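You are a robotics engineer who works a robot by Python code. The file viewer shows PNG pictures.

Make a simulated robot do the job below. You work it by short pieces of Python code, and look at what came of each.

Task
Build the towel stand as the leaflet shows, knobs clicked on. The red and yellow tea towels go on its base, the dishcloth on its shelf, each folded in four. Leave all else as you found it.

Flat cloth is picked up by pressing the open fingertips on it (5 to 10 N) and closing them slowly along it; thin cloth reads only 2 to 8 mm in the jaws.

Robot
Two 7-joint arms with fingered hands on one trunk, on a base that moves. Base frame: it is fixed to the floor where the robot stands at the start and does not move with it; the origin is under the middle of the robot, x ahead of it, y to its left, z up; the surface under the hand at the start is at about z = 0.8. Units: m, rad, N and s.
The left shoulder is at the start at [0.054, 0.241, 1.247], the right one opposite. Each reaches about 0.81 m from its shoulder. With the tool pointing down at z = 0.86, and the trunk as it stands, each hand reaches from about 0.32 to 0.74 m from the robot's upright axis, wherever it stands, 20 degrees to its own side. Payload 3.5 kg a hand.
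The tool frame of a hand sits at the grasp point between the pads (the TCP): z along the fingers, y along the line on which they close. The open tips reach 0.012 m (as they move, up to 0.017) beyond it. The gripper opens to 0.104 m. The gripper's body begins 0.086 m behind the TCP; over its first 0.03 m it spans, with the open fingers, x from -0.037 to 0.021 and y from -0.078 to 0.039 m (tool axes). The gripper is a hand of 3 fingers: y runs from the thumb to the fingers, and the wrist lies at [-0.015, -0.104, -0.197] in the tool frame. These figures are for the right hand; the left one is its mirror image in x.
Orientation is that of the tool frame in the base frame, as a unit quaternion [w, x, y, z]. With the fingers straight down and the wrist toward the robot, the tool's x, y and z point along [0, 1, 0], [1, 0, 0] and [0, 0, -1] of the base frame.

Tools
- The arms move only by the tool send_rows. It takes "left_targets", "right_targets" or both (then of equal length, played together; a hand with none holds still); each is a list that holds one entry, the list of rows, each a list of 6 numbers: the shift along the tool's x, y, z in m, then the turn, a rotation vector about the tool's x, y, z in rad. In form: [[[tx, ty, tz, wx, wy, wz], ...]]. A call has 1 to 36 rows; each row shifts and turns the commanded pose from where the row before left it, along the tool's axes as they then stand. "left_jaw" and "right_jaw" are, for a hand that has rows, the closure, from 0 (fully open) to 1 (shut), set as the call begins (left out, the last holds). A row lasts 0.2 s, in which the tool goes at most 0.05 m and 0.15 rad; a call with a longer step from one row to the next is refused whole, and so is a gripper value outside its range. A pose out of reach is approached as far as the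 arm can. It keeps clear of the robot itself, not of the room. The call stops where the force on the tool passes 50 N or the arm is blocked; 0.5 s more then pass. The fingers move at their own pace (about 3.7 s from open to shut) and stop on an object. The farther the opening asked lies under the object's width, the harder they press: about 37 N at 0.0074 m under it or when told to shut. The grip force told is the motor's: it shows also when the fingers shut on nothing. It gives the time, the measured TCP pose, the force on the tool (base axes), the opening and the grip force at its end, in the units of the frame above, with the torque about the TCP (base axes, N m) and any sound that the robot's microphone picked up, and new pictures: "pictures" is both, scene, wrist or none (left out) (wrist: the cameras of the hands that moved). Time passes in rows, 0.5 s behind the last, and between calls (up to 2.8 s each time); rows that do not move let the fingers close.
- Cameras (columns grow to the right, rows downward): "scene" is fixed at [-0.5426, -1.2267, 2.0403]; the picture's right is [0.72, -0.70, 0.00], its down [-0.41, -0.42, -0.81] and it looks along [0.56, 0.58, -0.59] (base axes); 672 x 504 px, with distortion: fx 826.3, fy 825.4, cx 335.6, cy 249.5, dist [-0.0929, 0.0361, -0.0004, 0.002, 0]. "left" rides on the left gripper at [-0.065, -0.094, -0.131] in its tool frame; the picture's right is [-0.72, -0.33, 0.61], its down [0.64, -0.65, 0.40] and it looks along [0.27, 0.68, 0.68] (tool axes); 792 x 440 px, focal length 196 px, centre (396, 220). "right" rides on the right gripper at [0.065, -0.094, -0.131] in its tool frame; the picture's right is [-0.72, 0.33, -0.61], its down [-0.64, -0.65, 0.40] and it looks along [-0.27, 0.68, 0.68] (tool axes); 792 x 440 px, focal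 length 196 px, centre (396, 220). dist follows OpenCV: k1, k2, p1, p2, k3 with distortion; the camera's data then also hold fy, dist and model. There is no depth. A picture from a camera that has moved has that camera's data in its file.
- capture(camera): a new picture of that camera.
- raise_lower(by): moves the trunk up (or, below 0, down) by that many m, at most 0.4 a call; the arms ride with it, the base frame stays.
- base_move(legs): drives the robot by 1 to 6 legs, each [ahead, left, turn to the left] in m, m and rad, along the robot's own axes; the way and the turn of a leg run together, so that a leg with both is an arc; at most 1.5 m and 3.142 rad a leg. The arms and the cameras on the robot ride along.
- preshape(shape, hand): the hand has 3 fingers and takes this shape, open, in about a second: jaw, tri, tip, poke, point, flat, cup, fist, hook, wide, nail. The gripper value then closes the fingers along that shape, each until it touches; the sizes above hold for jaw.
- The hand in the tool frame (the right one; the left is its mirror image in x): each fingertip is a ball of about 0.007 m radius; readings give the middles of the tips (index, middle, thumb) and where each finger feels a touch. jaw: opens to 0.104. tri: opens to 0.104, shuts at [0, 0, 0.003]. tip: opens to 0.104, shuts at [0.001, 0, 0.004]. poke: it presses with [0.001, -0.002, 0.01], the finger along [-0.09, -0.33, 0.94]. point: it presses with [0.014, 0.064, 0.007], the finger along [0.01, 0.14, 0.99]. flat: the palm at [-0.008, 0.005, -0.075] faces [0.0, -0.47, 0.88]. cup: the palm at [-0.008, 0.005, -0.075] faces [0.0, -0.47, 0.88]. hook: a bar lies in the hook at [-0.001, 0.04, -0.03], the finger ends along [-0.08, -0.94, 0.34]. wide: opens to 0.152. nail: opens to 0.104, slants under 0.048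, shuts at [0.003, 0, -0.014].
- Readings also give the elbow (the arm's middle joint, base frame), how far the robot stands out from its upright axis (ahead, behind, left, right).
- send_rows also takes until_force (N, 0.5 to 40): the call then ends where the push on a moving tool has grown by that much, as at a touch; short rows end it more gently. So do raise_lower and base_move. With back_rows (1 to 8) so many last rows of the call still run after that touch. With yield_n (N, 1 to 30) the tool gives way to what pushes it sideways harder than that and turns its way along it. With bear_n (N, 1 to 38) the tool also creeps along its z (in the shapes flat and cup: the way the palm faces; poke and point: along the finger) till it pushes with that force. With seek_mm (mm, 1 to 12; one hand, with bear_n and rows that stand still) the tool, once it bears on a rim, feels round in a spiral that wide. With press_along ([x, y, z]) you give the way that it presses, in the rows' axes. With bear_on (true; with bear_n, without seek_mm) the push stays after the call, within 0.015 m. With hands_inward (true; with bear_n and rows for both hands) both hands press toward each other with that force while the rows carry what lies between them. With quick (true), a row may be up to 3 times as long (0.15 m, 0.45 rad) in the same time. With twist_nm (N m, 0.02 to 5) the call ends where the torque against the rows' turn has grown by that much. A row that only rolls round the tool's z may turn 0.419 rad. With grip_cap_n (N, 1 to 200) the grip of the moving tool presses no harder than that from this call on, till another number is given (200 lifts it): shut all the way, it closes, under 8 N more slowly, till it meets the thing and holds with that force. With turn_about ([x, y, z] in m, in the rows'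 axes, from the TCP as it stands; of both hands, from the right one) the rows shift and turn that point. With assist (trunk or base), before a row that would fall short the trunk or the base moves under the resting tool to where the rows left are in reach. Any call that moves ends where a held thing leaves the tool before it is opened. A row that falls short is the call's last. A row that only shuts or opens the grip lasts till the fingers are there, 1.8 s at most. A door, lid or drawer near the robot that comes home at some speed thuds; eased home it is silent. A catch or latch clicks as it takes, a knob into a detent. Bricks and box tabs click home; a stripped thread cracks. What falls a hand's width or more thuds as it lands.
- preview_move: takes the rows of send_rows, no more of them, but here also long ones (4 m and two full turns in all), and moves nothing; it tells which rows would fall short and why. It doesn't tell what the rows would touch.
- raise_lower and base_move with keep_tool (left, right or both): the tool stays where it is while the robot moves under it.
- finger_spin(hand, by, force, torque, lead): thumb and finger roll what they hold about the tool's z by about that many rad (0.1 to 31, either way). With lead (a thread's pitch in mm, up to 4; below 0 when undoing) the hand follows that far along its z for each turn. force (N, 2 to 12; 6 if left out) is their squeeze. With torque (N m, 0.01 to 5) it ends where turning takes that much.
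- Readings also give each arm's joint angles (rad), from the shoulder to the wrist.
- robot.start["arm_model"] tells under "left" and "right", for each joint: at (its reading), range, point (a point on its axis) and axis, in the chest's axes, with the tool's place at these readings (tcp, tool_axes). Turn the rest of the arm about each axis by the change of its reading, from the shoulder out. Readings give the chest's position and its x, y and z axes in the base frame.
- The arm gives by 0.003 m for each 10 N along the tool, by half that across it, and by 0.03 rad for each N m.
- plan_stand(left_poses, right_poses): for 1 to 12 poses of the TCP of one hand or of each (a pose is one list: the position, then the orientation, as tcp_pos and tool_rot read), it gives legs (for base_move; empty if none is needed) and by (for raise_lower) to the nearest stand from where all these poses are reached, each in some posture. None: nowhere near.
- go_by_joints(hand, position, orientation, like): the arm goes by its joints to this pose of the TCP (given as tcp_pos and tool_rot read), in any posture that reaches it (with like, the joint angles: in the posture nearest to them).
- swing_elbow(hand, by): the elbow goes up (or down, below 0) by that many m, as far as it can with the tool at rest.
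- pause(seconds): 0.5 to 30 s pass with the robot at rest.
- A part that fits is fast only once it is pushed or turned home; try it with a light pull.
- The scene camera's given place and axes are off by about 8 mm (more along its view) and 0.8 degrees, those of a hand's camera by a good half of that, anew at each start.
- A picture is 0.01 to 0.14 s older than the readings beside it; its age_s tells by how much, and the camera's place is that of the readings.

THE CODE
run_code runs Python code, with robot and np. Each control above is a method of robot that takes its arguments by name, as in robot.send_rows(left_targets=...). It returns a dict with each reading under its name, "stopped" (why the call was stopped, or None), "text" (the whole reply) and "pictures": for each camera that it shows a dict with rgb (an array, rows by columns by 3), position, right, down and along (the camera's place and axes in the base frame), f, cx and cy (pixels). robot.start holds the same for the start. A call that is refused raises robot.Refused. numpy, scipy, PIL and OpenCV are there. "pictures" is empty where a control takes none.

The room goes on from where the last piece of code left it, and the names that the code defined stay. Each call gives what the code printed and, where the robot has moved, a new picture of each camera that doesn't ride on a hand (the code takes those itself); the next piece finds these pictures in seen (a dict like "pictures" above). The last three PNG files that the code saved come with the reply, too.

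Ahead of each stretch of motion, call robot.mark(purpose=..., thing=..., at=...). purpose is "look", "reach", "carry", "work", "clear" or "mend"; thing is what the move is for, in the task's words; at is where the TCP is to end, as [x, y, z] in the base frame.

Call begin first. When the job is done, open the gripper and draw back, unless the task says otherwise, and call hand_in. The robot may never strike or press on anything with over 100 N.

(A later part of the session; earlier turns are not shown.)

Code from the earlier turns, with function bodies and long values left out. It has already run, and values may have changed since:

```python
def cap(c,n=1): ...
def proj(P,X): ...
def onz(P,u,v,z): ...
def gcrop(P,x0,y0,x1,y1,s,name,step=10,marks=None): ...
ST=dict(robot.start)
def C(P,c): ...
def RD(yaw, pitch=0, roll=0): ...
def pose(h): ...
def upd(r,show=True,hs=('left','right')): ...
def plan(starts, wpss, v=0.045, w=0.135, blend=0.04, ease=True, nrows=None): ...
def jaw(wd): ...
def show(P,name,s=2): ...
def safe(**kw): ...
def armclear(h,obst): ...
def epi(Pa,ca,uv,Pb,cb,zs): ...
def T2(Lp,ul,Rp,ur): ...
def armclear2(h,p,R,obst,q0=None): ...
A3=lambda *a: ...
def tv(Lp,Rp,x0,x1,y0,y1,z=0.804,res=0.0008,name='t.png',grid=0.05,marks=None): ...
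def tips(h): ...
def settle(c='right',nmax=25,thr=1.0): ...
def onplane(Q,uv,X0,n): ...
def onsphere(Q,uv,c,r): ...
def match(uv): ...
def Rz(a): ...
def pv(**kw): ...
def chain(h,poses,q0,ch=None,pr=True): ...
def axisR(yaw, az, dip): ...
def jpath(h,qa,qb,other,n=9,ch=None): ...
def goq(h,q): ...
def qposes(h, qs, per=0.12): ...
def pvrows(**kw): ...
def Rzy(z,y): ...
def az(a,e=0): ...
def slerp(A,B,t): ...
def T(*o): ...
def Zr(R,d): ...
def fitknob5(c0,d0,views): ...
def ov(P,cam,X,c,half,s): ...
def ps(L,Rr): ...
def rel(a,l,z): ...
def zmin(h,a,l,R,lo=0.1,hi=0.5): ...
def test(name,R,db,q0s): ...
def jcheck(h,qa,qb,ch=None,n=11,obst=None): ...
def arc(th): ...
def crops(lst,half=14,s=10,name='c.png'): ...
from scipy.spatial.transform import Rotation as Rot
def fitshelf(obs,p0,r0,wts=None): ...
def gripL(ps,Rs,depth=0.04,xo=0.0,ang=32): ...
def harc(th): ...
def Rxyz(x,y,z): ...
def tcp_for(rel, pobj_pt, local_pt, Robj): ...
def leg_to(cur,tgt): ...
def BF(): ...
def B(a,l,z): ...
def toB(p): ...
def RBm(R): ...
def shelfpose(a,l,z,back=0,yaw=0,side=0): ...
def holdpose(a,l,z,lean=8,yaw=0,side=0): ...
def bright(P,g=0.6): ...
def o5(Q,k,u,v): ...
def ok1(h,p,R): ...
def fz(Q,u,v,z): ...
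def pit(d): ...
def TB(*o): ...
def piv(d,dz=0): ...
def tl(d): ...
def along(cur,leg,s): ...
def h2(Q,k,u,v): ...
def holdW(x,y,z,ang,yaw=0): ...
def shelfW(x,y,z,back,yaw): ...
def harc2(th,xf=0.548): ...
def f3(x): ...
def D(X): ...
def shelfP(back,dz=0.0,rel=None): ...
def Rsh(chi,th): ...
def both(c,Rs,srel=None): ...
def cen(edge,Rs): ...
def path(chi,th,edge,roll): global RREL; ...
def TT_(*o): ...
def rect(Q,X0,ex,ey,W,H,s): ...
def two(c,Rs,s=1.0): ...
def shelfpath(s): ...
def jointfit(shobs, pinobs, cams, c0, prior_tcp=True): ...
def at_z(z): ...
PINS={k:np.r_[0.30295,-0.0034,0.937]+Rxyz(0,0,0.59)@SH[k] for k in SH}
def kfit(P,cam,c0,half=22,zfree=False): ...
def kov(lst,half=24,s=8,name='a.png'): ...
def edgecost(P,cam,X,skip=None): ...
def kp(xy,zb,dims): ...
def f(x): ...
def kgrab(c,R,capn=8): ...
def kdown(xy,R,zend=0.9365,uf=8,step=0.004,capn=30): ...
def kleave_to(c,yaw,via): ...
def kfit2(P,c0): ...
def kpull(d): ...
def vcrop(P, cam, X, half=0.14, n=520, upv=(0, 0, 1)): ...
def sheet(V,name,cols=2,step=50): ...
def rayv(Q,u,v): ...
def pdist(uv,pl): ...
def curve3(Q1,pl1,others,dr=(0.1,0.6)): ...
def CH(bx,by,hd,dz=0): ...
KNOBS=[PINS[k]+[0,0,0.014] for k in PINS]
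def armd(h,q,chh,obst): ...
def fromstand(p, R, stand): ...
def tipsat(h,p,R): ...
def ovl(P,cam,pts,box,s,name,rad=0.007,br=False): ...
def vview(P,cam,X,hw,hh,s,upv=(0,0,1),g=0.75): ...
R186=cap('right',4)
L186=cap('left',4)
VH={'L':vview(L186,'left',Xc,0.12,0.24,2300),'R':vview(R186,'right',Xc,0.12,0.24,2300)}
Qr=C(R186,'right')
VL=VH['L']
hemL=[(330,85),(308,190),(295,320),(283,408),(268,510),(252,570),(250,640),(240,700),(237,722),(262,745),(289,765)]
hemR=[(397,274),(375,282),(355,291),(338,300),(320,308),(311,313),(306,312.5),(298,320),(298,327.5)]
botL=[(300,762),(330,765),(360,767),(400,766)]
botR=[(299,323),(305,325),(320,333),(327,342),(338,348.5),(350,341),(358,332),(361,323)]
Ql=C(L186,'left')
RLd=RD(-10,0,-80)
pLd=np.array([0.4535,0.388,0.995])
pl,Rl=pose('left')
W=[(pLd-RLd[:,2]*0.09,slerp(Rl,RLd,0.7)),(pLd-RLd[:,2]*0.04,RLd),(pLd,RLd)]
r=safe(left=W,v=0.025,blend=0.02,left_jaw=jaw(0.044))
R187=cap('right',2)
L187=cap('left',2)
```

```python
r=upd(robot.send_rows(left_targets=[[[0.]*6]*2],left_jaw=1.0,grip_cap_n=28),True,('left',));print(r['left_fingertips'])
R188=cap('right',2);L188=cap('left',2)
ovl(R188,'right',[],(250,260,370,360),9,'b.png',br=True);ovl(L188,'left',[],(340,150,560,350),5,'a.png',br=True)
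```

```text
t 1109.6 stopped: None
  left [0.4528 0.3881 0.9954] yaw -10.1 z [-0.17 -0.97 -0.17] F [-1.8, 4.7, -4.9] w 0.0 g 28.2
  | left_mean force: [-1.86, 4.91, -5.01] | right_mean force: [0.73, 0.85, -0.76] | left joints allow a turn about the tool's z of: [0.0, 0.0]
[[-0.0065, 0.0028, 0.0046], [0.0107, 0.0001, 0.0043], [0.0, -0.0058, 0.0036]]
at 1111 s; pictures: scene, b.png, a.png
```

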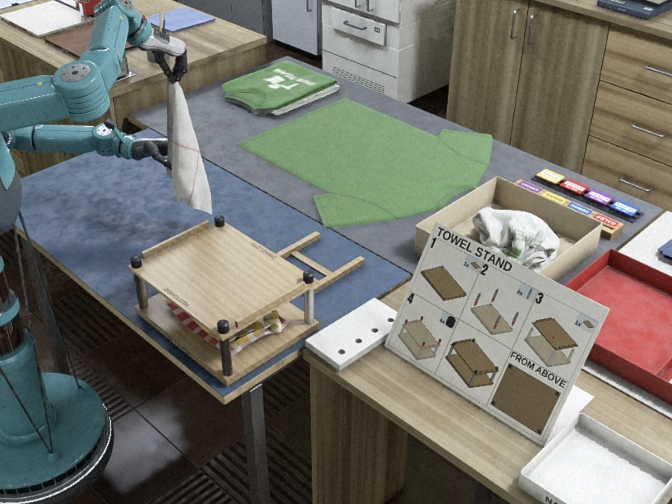

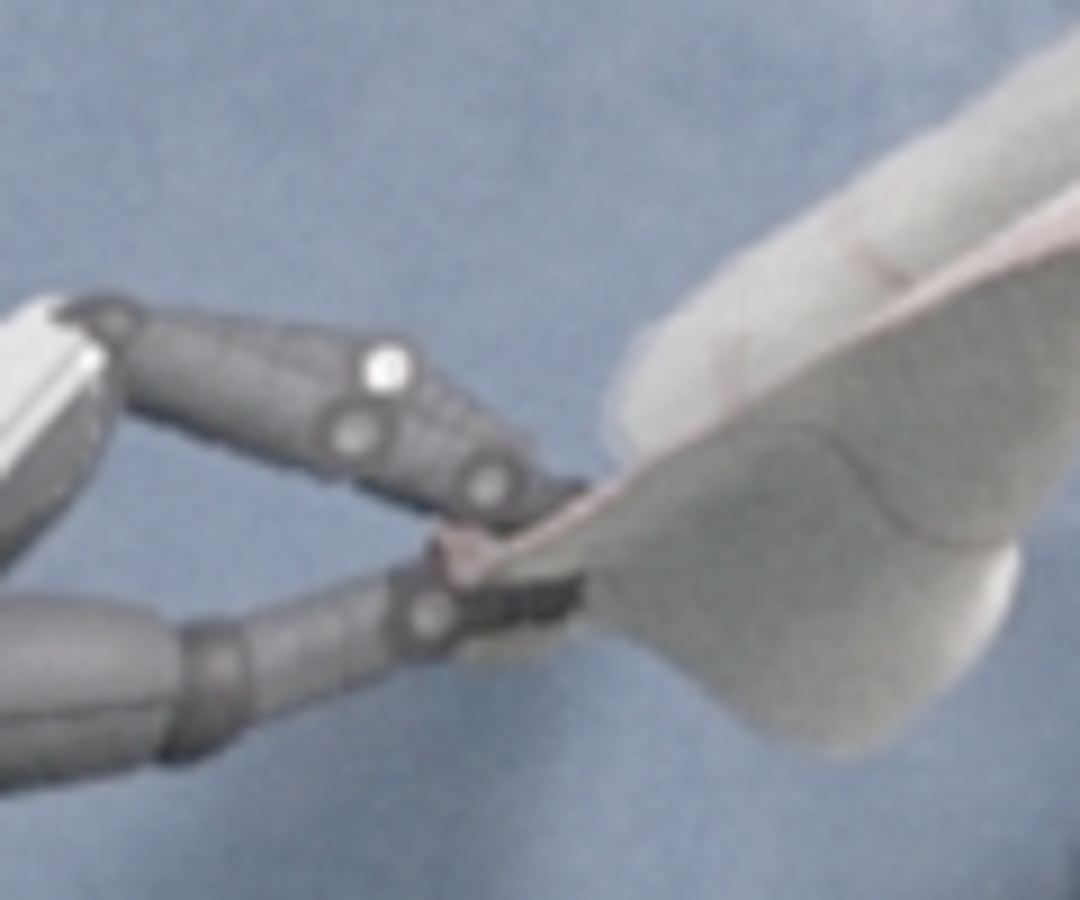

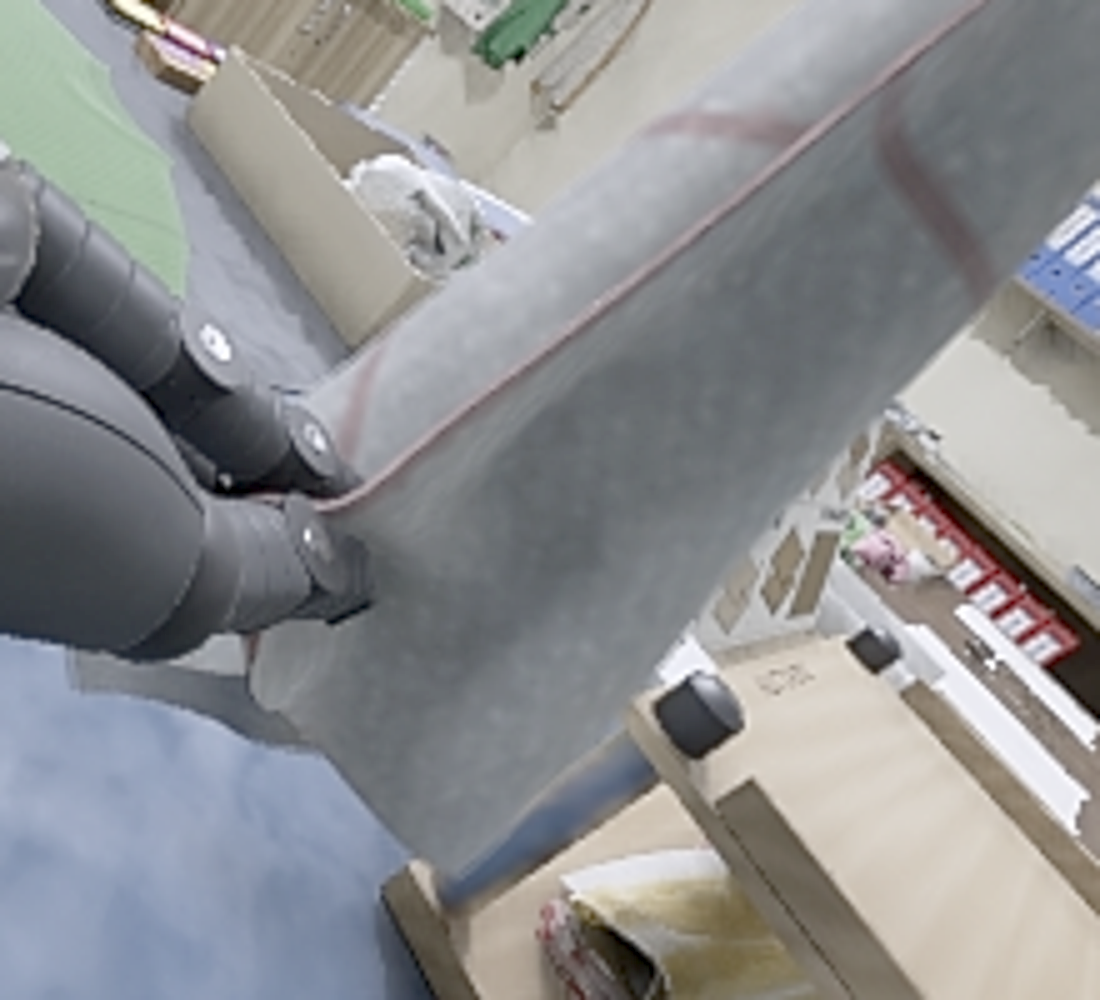

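```python
def PU(hd,alpha=90,dn=0):
    # right hand: z heading hd (deg), tipped dn below level; alpha=0 handshake (y forward), 90 palm-up (y down)
    return RD(hd-90,0,90-dn)@Rot.from_rotvec([0,0,np.radians(alpha)]).as_matrix()
print(np.round(PU(90,90),2),np.round(PU(90,-90),2))
ST2=(-0.08,0.50,-75,0.09);c3=CH(*ST2)
def RRf(alpha=90,hd=0,dn=0): return PU(hd,alpha,dn)     # world
def RLf(pitch=35,yaw=-105): return RD(yaw,pitch)
def relB(p,R,stand):
    Rb=Rxyz(0,0,stand[2]);return B(*(Rb.T@(np.array(p,float)-[stand[0],stand[1],0]))),RBm(Rb.T@R)
SR=relB([0.15,0.11,1.275],RRf(90,-5),ST2);SL_=relB([0.398,0.11,1.275],RLf(45),ST2)
pl,Rl=pose('left');pr,Rr=pose('right');print(f3(SR[0]),f3(SL_[0]))
ml=(pl+SL_[0])/2+RBm(np.eye(3))@[0.0,0.035,-0.025];mr=(pr+SR[0])/2
print(np.linalg.norm(ml-mr))
WL=[(ml,slerp(Rl,SL_[1],0.5)),SL_];WR=[(mr,slerp(Rr,SR[1],0.5)),SR]
print(pv(left=WL,right=WR,v=0.03,w=0.1))
qL=chain('left',WL,ST['left_joint angles']);qR=chain('right',WR,ST['right_joint angles'])
print('fold')
seq=[(0.11,1.275),(0.06,1.22),(-0.085,1.10),(0.0,1.06),(0.06,0.96)]
_=chain('left',[([0.405,y,z],RLf(35)) for y,z in seq],qL[-1],c3);_=chain('right',[([0.15,y,z],RRf(90,-5)) for y,z in seq],qR[-1],c3)
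```

```text
[[ 1.  0.  0.]
 [ 0. -0.  1.]
 [ 0. -1. -0.]] [[-1.  0.  0.]
 [ 0.  0.  1.]
 [ 0.  1. -0.]]
[0.401, 0.476, 1.275] [0.565, 0.662, 1.275]
0.23685581096077657
OK
[0.525 0.556 1.11 ] [ 0.09  0.7  -0.03  1.84  1.5  -0.54 -0.03] 0.0 0.0 elbow [0.22 0.91 1.12] forearm down -9
[0.565 0.662 1.275] [ 0.17  1.01  0.32  1.94  1.62 -0.79 -0.4 ] 0.0 0.0 elbow [0.25 0.97 1.2 ] forearm down -31
[0.425 0.408 1.266] [ 1.51  0.25 -1.12  1.61  1.26 -1.5   2.35] 0.0 0.0 elbow [0.12 0.15 1.33] forearm down -24
[0.401 0.476 1.275] [ 0.77 -0.21 -0.49  1.96  0.69 -1.76  2.97] 0.0 0.0 elbow [0.1  0.3  1.14] forearm down -57
fold
[0.405 0.11  1.275] [ 0.34  1.14  0.15  1.9   1.58 -0.9  -0.27] 0.0 0.0 elbow [0.45 0.54 1.24] forearm down -30
[0.405 0.06  1.22 ] [ 0.48  0.98 -0.05  1.75  1.47 -0.86 -0.38] 0.0 0.0 elbow [0.43 0.5  1.2 ] forearm down -25
[ 0.405 -0.085  1.1  ] [ 0.87  0.5  -0.24  0.93  1.46 -0.79 -0.99] 0.0 0.0 elbow [0.35 0.36 1.18] forearm down -4
[0.405 0.    1.06 ] [ 0.49  0.63 -0.12  1.32  1.5  -0.75 -0.91] 0.0 0.0 elbow [0.37 0.45 1.14] forearm down -5
[0.405 0.06  0.96 ] [ 0.25  0.54  0.04  1.25  1.67 -0.75 -1.29] 0.0 0.0 elbow [0.34 0.49 1.1 ] forearm down 8
[0.15  0.11  1.275] [ 0.77 -0.21 -0.48  1.98  0.69 -1.78  2.97] 0.0 0.0 elbow [-0.17  0.22  1.14] forearm down -58
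[0.15 0.06 1.22] [ 0.71 -0.13 -0.44  1.81  0.72 -1.61  2.78] 0.0 0.0 elbow [-0.2   0.22  1.13] forearm down -45
[ 0.15  -0.085  1.1  ] [ 0.9  -0.12 -0.31  0.95  0.89 -1.21  2.19] 0.0 0.0 elbow [-0.2   0.18  1.17] forearm down -7
[0.15 0.   1.06] [ 0.58 -0.1  -0.39  1.37  0.77 -1.23  2.34] 0.0 0.0 elbow [-0.22  0.25  1.1 ] forearm down -13
[0.15 0.06 0.96] [ 0.36 -0.1  -0.45  1.33  0.75 -1.01  2.21] 0.0 0.0 elbow [-0.23  0.3   1.07] forearm down 1
at 1112 s; pictures: scene
```

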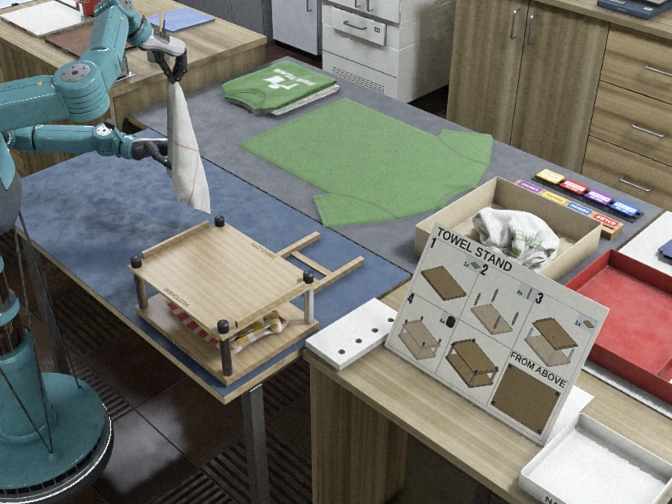

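```python
SR=relB([0.15,0.08,1.265],RRf(76,-8),ST2);SL_=relB([0.398,0.08,1.265],RLf(42),ST2)
ml=(pl+SL_[0])/2+RBm(np.eye(3))@[0.0,0.03,-0.025];mr=(pr+SR[0])/2
WL=[(ml,slerp(Rl,SL_[1],0.5)),SL_];WR=[(mr,slerp(Rr,SR[1],0.5)),SR]
D_=plan({'left':pose('left'),'right':pose('right')},{'left':WL,'right':WR},0.03,0.1)
print('dist',np.round([np.linalg.norm(a[0]-b[0]) for a,b in zip(D_['left'],D_['right'])],3))
qR=chain('right',WR,ST['right_joint angles'])
assert qR[-1][6]<2.9
robot.mark(purpose='work',thing='dishcloth',at=[float(v) for v in SL_[0]])
r=safe(left=WL,right=WR,v=0.03,w=0.1)
print(r['left_joint angles'],r['right_joint angles'],r['left_fingertips'],r['right_fingertips'])
settle('left')
R189=cap('right',2);L189=cap('left',2);S189=cap('scene',3)
show(R189,'r.png',2);show(L189,'l.png',2);gcrop(S189,40,10,240,210,5,'s.png',20)
```

```text
dist [0.262 0.255 0.248 0.242 0.237 0.234 0.231 0.23  0.23  0.23  0.229 0.227 0.224 0.223 0.224 0.226 0.229 0.233 0.239 0.245 0.248]
[0.436 0.398 1.261] [ 1.47  0.27 -1.12  1.67  1.12 -1.45  2.32] 0.0 0.0 elbow [0.12 0.15 1.32] forearm down -23
[0.424 0.456 1.265] [ 0.85 -0.02 -0.68  1.97  0.63 -1.55  2.97] 0.0 0.0 elbow [0.1  0.25 1.15] forearm down -48
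Traceback (most recent call last):
  File "code487", line 7, in <module>
    assert qR[-1][6]<2.9
           ^^^^^^^^^^^^^
AssertionError
at 1112 s; pictures: none, as the robot has not moved
```

```python
robot.mark(purpose='work',thing='dishcloth',at=[float(v) for v in SL_[0]])
r=safe(left=WL,right=WR,v=0.03,w=0.1)
print(r['left_joint angles'],r['right_joint angles'],r['left_fingertips'],r['right_fingertips'])
settle('left')
R189=cap('right',2);L189=cap('left',2);S189=cap('scene',3)
show(R189,'r.png',2);show(L189,'l.png',2);gcrop(S189,40,10,240,210,5,'s.png',20)
```

```text
t 1116.3 stopped: None
  left [0.5884 0.6408 1.2664] yaw -56.8 z [ 0.37 -0.56 -0.74] F [-0.3, 1.6, -1.7] w 0.0 g 27.6
  right [0.4239 0.456  1.265 ] yaw -49.8 z [ 0.76  0.65 -0.  ] F [3.2, 1.0, 2.2] w 0.0 g 28.5
  | left joints allow a turn about the tool's z of: [2.793, -2.967] | right joints allow a turn about the tool's z of: [0.524, -6.283]
[0.356, 1.08, 0.068, 1.852, 1.597, -0.735, -0.37] [0.887, 0.019, -0.717, 1.963, 0.663, -1.52, 3.016] [[-0.0065, 0.0028, 0.0046], [0.0109, -0.0013, 0.0045], [-0.0009, -0.0037, 0.0044]] [[0.006, 0.0029, 0.0041], [-0.0098, -0.0021, 0.0031], [-0.0001, -0.0012, 0.0023]]
settled after 8 t None 0
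at 1119 s; pictures: scene, r.png, l.png, s.png
```

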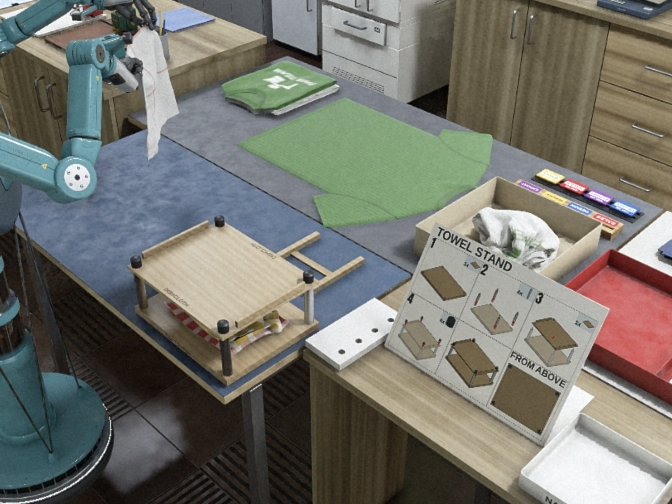

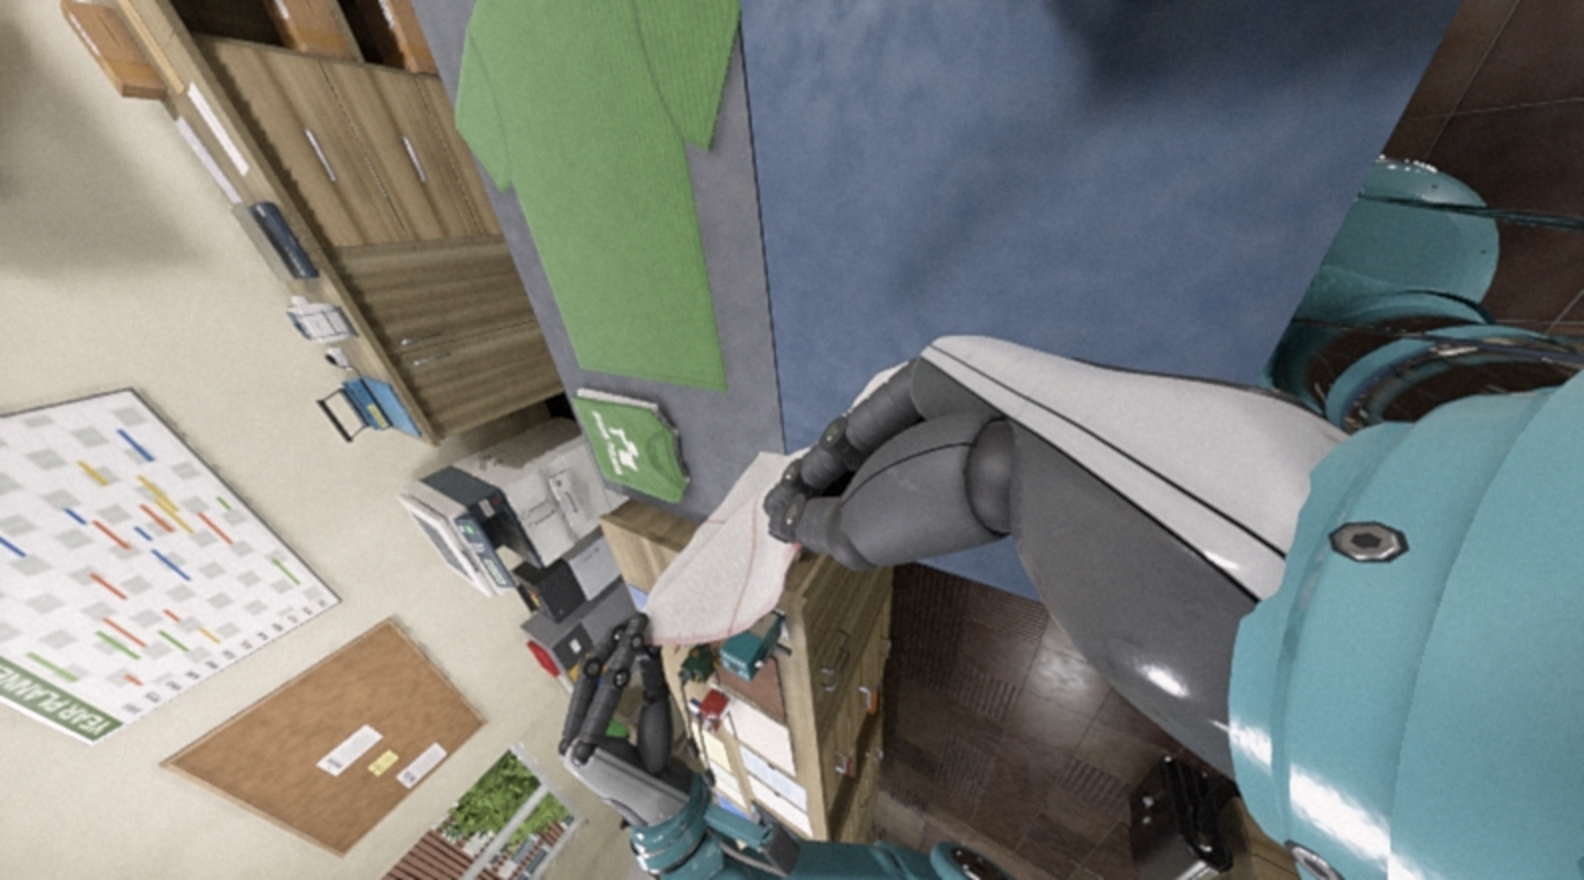

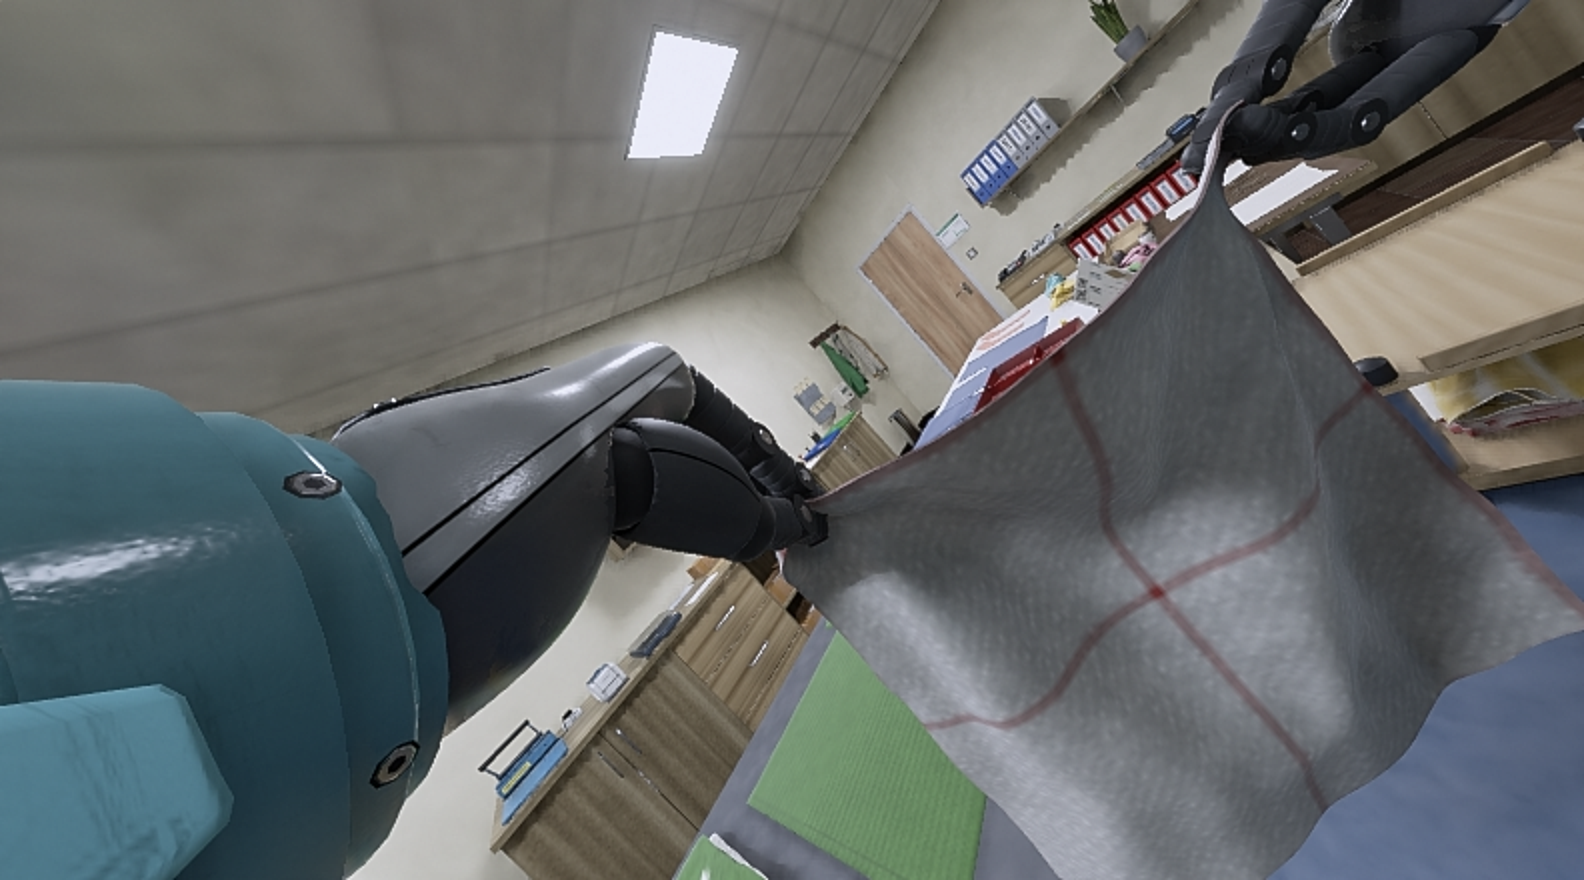

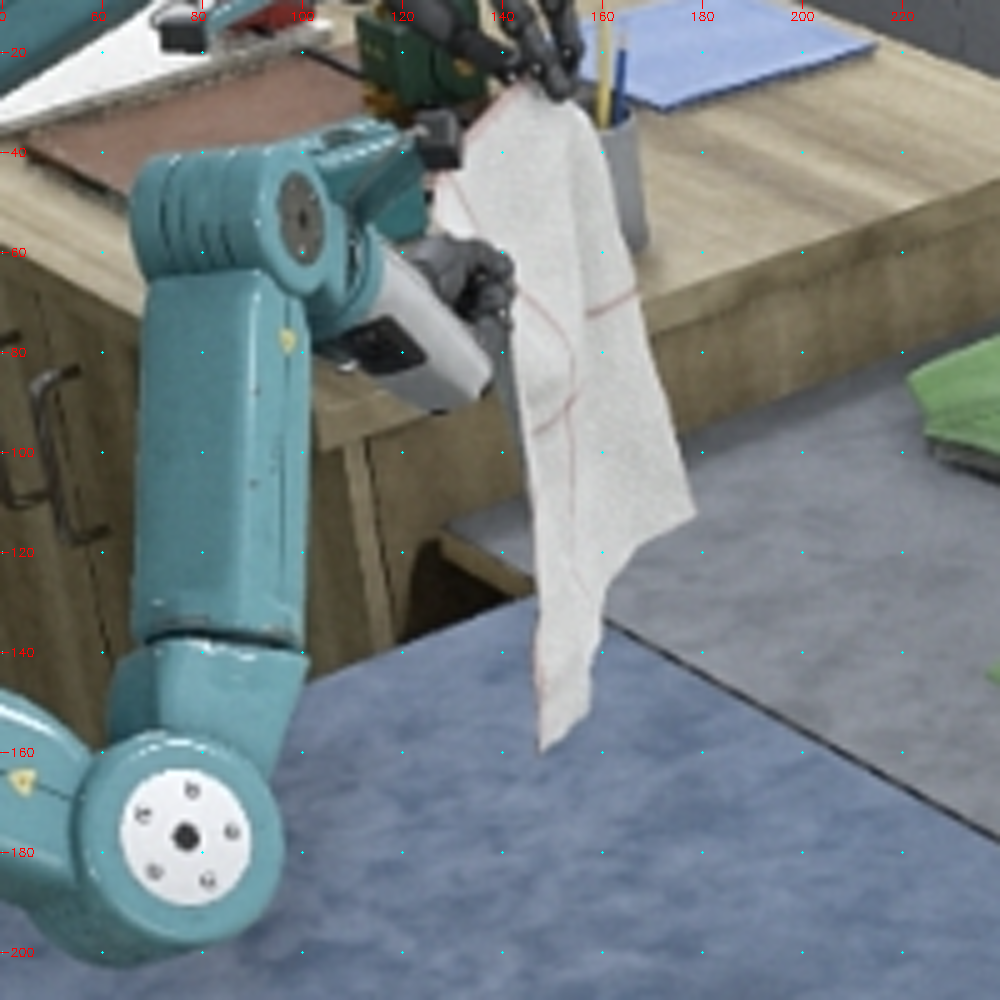

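```python
Ql,Qr,Qs=C(L189,'left'),C(R189,'right'),C(S189,'scene')
hh=lambda Q,u,v:(Q,u/2-.5,v/2-.5)
pts={'topmid':[hh(Ql,1057,356),(Qs,128,44),hh(Qr,722,640)],'centre':[hh(Ql,1158,592),(Qs,153.5,90)],'leftmid':[hh(Ql,925,727),(Qs,167,68),hh(Qr,708,520)],
     'botmid':[hh(Ql,1325,808),(Qs,158,129.5)],'BL':[(Qs,178.5,112),hh(Qr,761,453)]}
X={}
for k,o in pts.items(): t=T(*o);X[k]=t[0];print(k,t)
pl,Rl=pose('left');pr,Rr=pose('right')
tlp=pl+Rl@[0,0,0.004];trp=pr+Rr@[0,0,0.004]
print('L-top',np.linalg.norm(tlp-X['topmid']),'R-top',np.linalg.norm(trp-X['topmid']),'L-R',np.linalg.norm(tlp-trp))
print('top-centre',np.linalg.norm(X['centre']-X['topmid']),'centre-bot',np.linalg.norm(X['centre']-X['botmid']),'leftmid-BL',np.linalg.norm(X['leftmid']-X['BL']),'L-leftmid',np.linalg.norm(tlp-X['leftmid']),'centre-leftmid',np.linalg.norm(X['centre']-X['leftmid']))
n=np.cross(tlp-trp,[0,0,1]);n/=np.linalg.norm(n)
print('rightmid',onplane(Ql,(1368/2,385/2),trp+n*0.01,n))
gcrop(L189,570,30,680,130,9,'a.png',10);ovl(L189,'left',[],(370,225,440,315),10,'b.png',br=True);ovl(R189,'right',[],(300,220,430,345),8,'c.png',br=True)
```

```text
topmid (array([0.489, 0.594, 1.258]), [[-3.1, -0.5], [-0.0, -1.3], [3.2, -2.4]])
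centre (array([0.528, 0.563, 1.123]), [[-0.6, -0.2], [-0.1, 0.1]])
leftmid (array([0.629, 0.646, 1.132]), [[0.4, 0.6], [-0.3, -0.2], [-0.4, -0.4]])
botmid (array([0.532, 0.576, 0.999]), [[-5.5, -2.8], [-1.0, 0.6]])
BL (array([0.65 , 0.644, 0.99 ]), [[-0.1, 0.1], [-0.2, -0.0]])
L-top 0.1104358582340904 R-top 0.1491068766769906 L-R 0.2427928885082674
top-centre 0.14389927032476574 centre-bot 0.12474373731775075 leftmid-BL 0.14355835050598756 L-leftmid 0.13732206341274503 centre-leftmid 0.13103816238027763
rightmid [0.43703243 0.45485579 1.12490672]
at 1119 s; pictures: a.png, b.png, c.png
```

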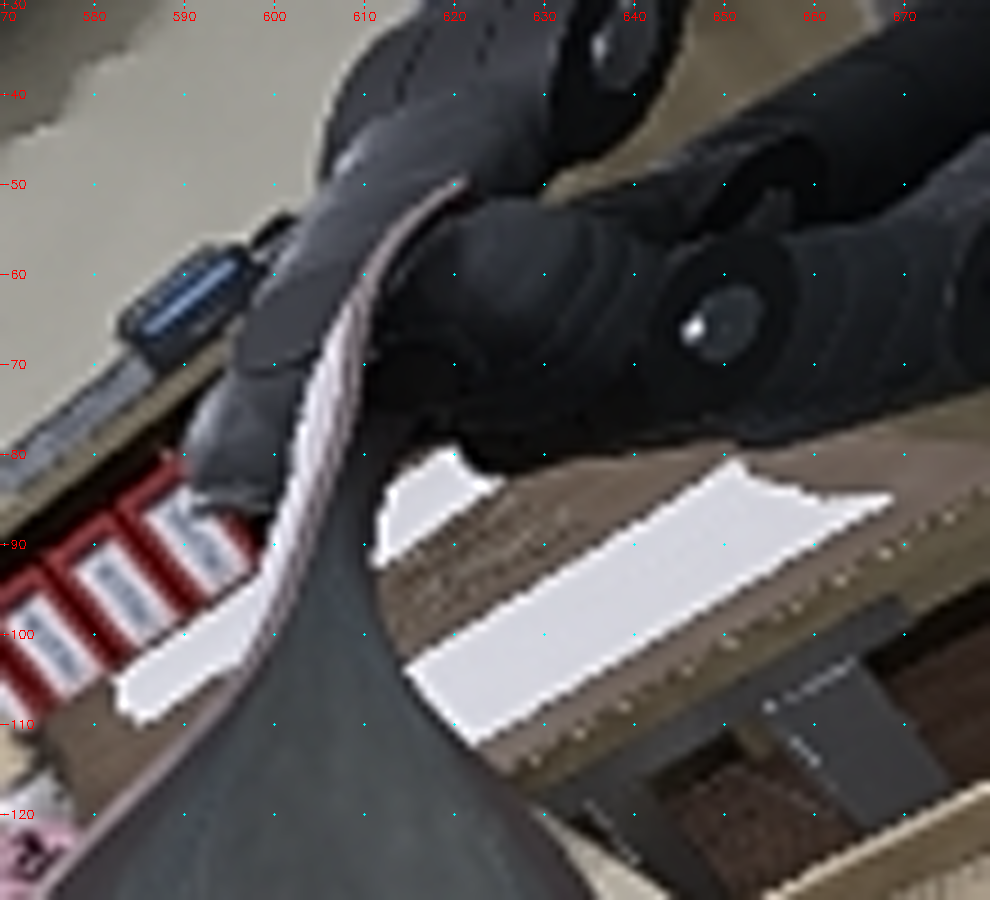

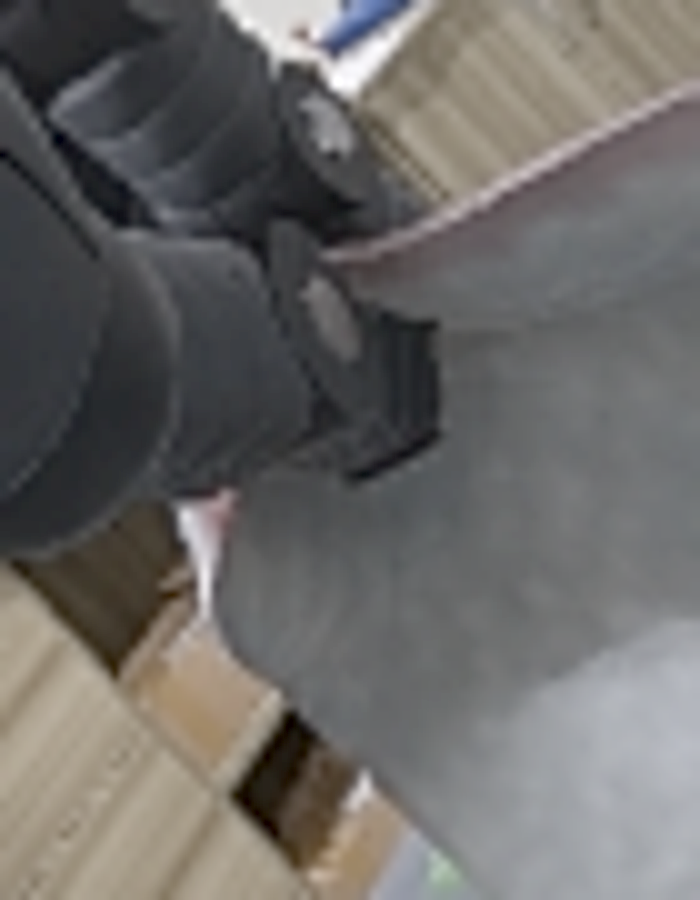

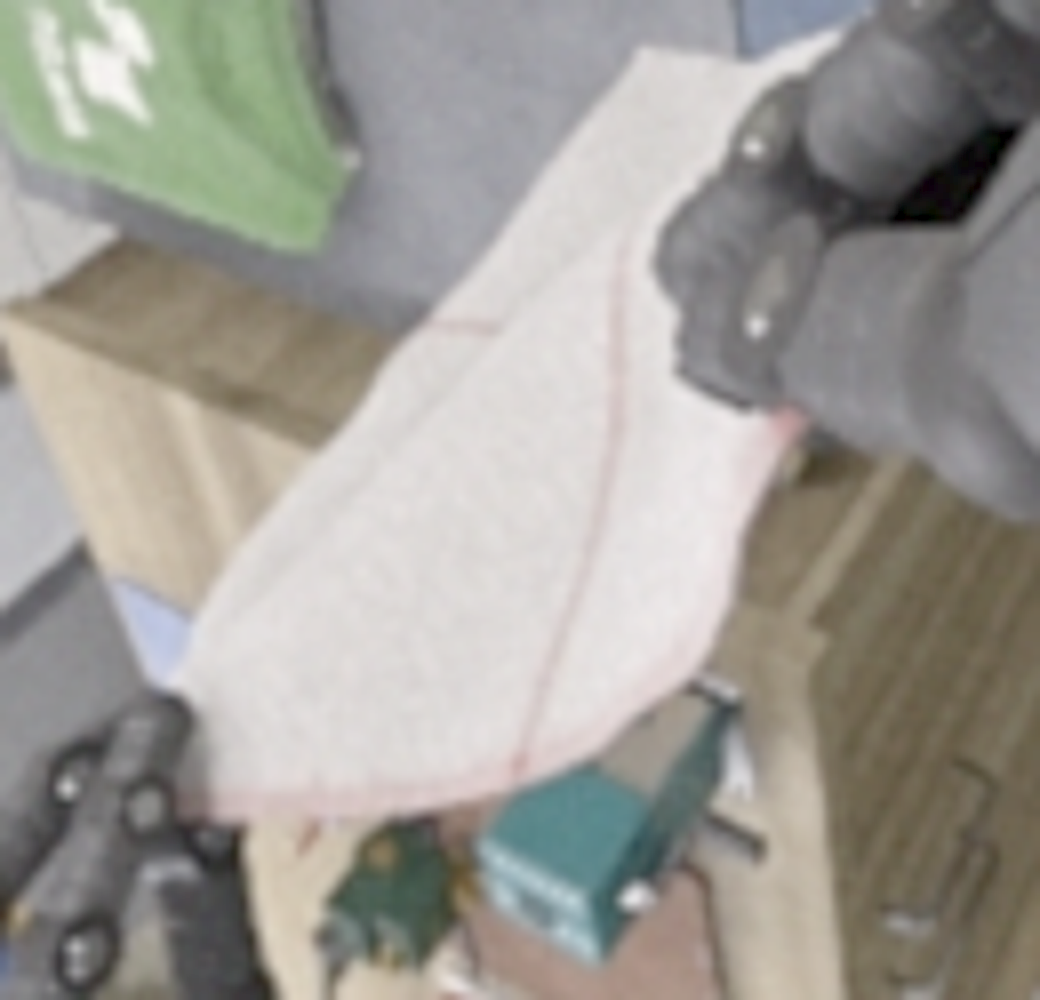

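```python
ST2=(-0.095,0.52,-75,0.09);c3=CH(*ST2)
pl,Rl=pose('left');pr,Rr=pose('right')
def at_stand(p,R,stand):
    Rb=Rxyz(0,0,stand[2]);return np.array([stand[0],stand[1],0])+Rb@toB(p),Rb@BF()[1].T@R
a=at_stand(pl,Rl,ST2);b=at_stand(pr,Rr,ST2);print(a[0],b[0])
seq=[(0.10,1.222,78),(0.05,1.187,82),(-0.095,1.075,90),(-0.085,1.055,90),(-0.03,1.02,90),(0.057,0.962,90)]
qL=chain('left',[([0.388,y,z],RLf(42)) for y,z,al in seq],ST['left_joint angles'],c3);qR=chain('right',[([0.133,y,z],RRf(al,-8)) for y,z,al in seq],ST['right_joint angles'],c3)
print([round(armd('left',q,c3,KNOBS),3) for q in qL],[round(armd('right',q,c3,KNOBS),3) for q in qR])
```

```text
[0.38255831 0.09885091 1.2664    ] [0.13514996 0.09948127 1.265     ]
[0.388 0.1   1.222] [ 0.26  1.01  0.09  1.83  1.61 -0.69 -0.48] 0.0 0.0 elbow [0.41 0.56 1.2 ] forearm down -21
[0.388 0.05  1.187] [ 0.45  0.87 -0.08  1.64  1.55 -0.7  -0.6 ] 0.0 0.0 elbow [0.4  0.51 1.18] forearm down -18
[ 0.388 -0.095  1.075] [ 0.98  0.36 -0.09  0.53  1.66 -0.79 -1.49] 0.0 0.0 elbow [0.31 0.34 1.2 ] forearm down 10
[ 0.388 -0.085  1.055] [ 0.94  0.36 -0.06  0.55  1.68 -0.79 -1.54] 0.0 0.0 elbow [0.31 0.35 1.19] forearm down 12
[ 0.388 -0.03   1.02 ] [ 0.65  0.42 -0.03  0.89  1.7  -0.77 -1.43] 0.0 0.0 elbow [0.31 0.41 1.14] forearm down 8
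[0.388 0.057 0.962] [ 0.33  0.44  0.12  1.1   1.79 -0.81 -1.53] 0.0 0.0 elbow [0.3  0.48 1.09] forearm down 11
[0.133 0.1   1.222] [ 0.77  0.06 -0.72  1.98  0.64 -1.45  2.97] 0.0 0.0 elbow [-0.26  0.22  1.13] forearm down -42
[0.133 0.05  1.187] [ 0.76  0.08 -0.66  1.77  0.74 -1.32  2.83] 0.0 0.0 elbow [-0.26  0.21  1.13] forearm down -34
[ 0.133 -0.095  1.075] [ 1.01 -0.09 -0.44  0.69  1.07 -1.03  2.11] 0.0 0.0 elbow [-0.21  0.18  1.2 ] forearm down 3
[ 0.133 -0.085  1.055] [ 0.95 -0.08 -0.45  0.72  1.06 -1.01  2.1 ] 0.0 0.0 elbow [-0.21  0.19  1.18] forearm down 5
[ 0.133 -0.03   1.02 ] [ 0.72 -0.04 -0.5   1.04  0.96 -0.99  2.24] 0.0 0.0 elbow [-0.24  0.23  1.13] forearm down 1
[0.133 0.057 0.962] [ 0.44 -0.02 -0.57  1.29  0.82 -0.91  2.32] 0.0 0.0 elbow [-0.26  0.3   1.08] forearm down 2
[np.float64(0.226), np.float64(0.207), np.float64(0.092), np.float64(0.08), np.float64(0.079), np.float64(-0.007)] [np.float64(0.228), np.float64(0.209), np.float64(0.098), np.float64(0.087), np.float64(0.105), np.float64(0.055)]
at 1119 s; pictures: none, as the robot has not moved
```

```python
ST2=(-0.095,0.513,-75,0.09)
cur=ST['robot x, y, heading'];leg=leg_to(cur,[ST2[0],ST2[1],np.radians(ST2[2])]);print(leg)
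robot.mark(purpose='carry',thing='dishcloth',at=[0.383,0.092,1.266])
r=upd(robot.base_move(legs=[leg]),True,('left','right'));print(r['robot x, y, heading'],r['left_fingertips'],r['right_fingertips'])
settle('left')
R190=cap('right',2);L190=cap('left',2);S190=cap('scene',3)
show(L190,'l.png',2);gcrop(S190,60,40,340,330,4,'s.png',20)
```

```text
[0.005941067112866045, -0.07336714278022312, -0.8459969389957471]
t 1121.3 stopped: None
  left [0.3916 0.098  1.265 ] yaw -104.1 z [-0.16 -0.65 -0.75] F [0.9, 1.6, -1.3] w 0.0 g 27.5
  right [0.1441 0.0948 1.2642] yaw -97.6 z [ 0.99 -0.12 -0.  ] F [3.4, -1.0, 2.3] w 0.0 g 28.0
[-0.098, 0.5092, -1.294] [[-0.006, 0.0012, 0.0042], [0.011, 0.0009, 0.0051], [0.0021, -0.0056, 0.0045]] [[0.006, 0.0029, 0.0041], [-0.0098, -0.0021, 0.0031], [-0.0001, -0.0012, 0.0023]]
settled after 9 t None 8
at 1125 s; pictures: scene, l.png, s.png
```

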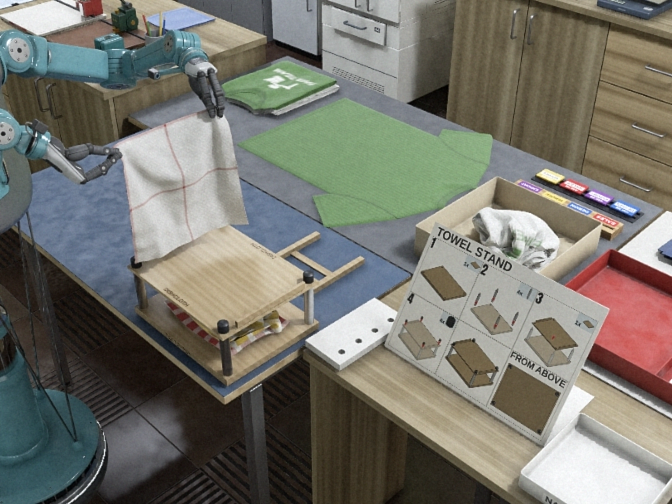

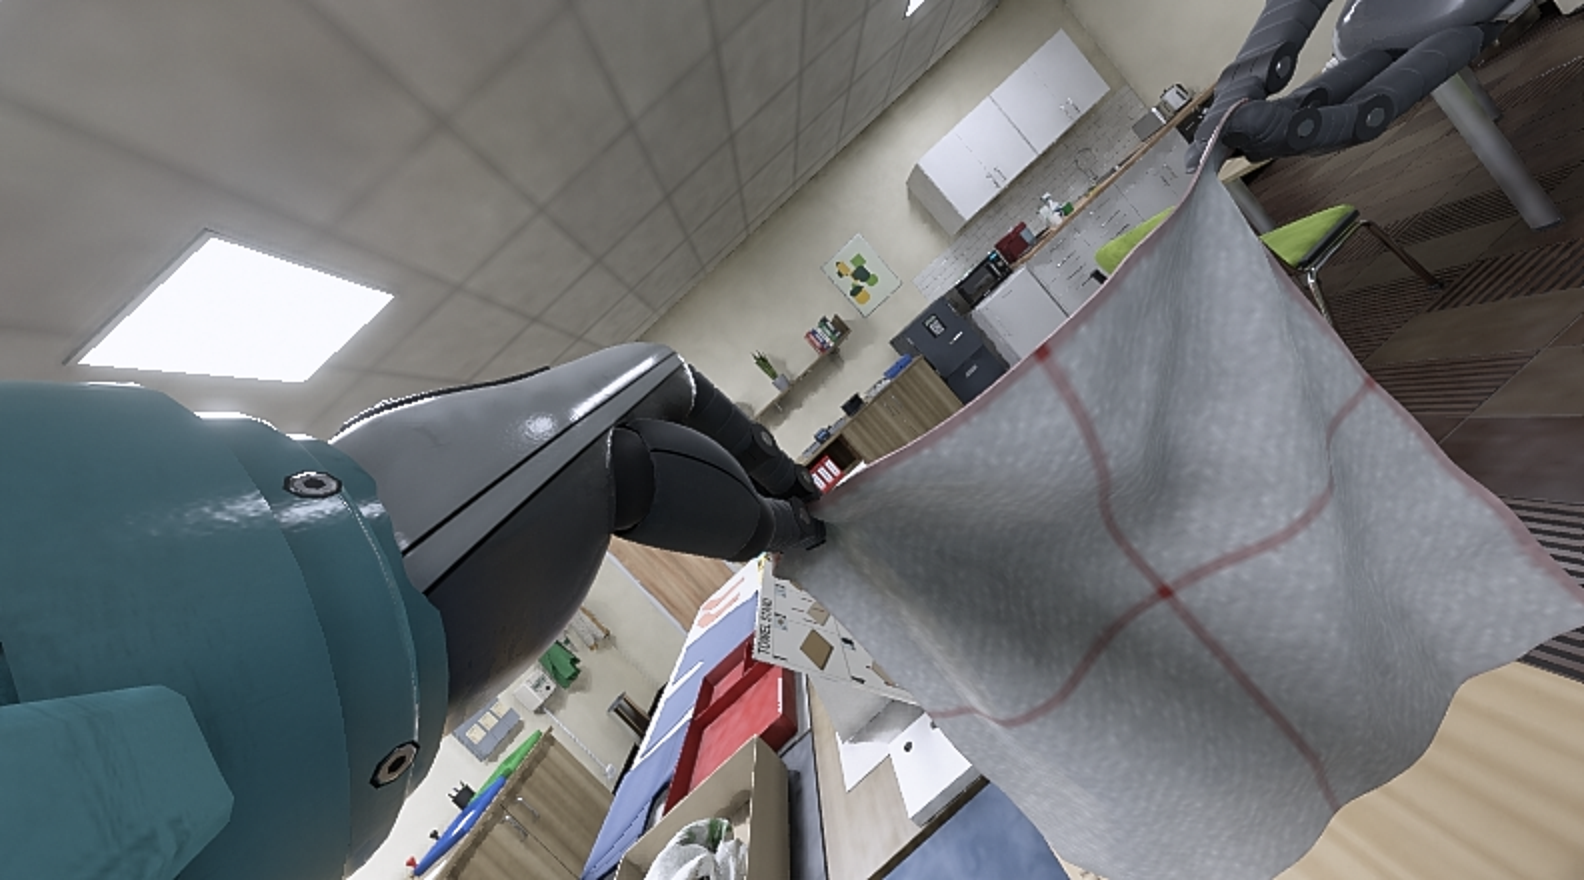

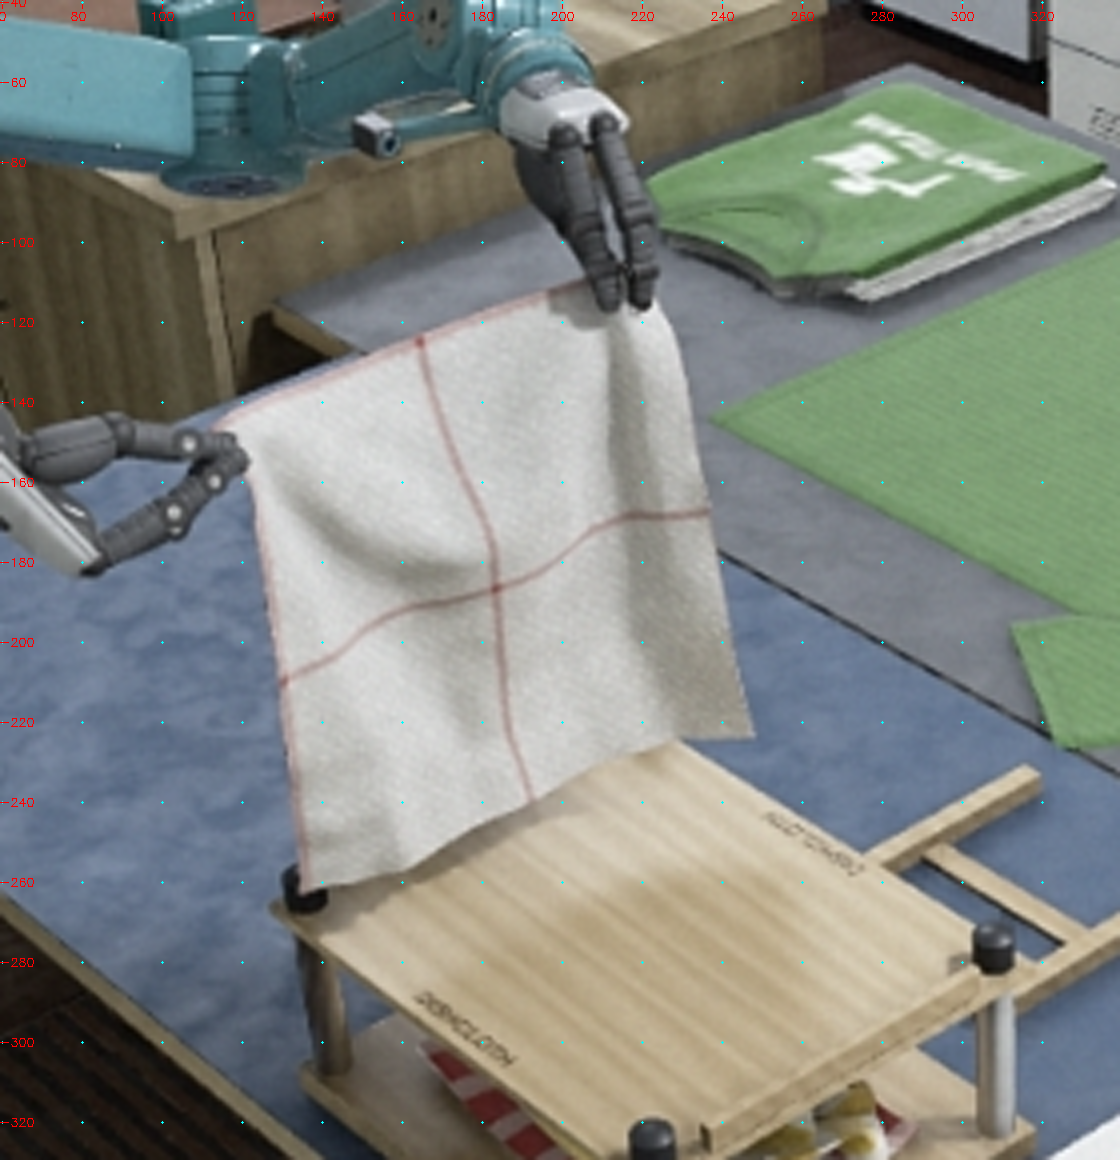

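```python
Ql,Qr,Qs=C(L190,'left'),C(R190,'right'),C(S190,'scene')
pts={'topmid':[hh(Ql,1043,353),(Qs,164.8,125)],'centre':[hh(Ql,1165,591),(Qs,183.5,186.3)],'leftmid':[hh(Ql,931,714),(Qs,237,167.5)],'rightmid':[hh(Ql,1372,381),(Qs,130,210.3)],
     'botmid':[hh(Ql,1336,808),(Qs,192.5,239.7)]}
X={}
for k,o in pts.items(): t=T(*o);X[k]=t[0];print(k,t)
for k,(u,v) in {'BR':(134.8,262.7),'BL':(248,223.8),'A':(112.5,146.5)}.items():
    print(k,[f3(onz(Qs,u,v,z)) for z in ((0.98,0.985,0.99) if k!='A' else (1.265,1.27,1.275))])
print('knobs',[np.round(proj(Qs,PINS[k]+[0,0,0.013])[0][0],1) for k in PINS])
show(R190,'r.png',2)
```

```text
topmid (array([0.288, 0.134, 1.258]), [[-0.6, 0.4], [-0.2, 0.0]])
centre (array([0.292, 0.094, 1.125]), [[-0.0, 0.0], [-0.0, 0.0]])
leftmid (array([0.418, 0.067, 1.132]), [[-0.8, -0.0], [-0.3, 0.2]])
rightmid (array([0.153, 0.087, 1.128]), [[0.2, -0.1], [0.1, 0.0]])
botmid (array([0.299, 0.093, 0.982]), [[-0.4, 0.0], [-0.1, 0.0]])
BR [[0.157, 0.111, 0.98], [0.154, 0.105, 0.985], [0.15, 0.098, 0.99]]
BL [[0.433, 0.06, 0.98], [0.428, 0.053, 0.985], [0.424, 0.047, 0.99]]
A [[0.153, 0.116, 1.265], [0.148, 0.107, 1.27], [0.144, 0.099, 1.275]]
knobs [array([136.4, 261.3]), array([222.7, 326.3]), array([219.8, 220.7]), array([308.6, 276.6])]
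at 1125 s; pictures: r.png
```

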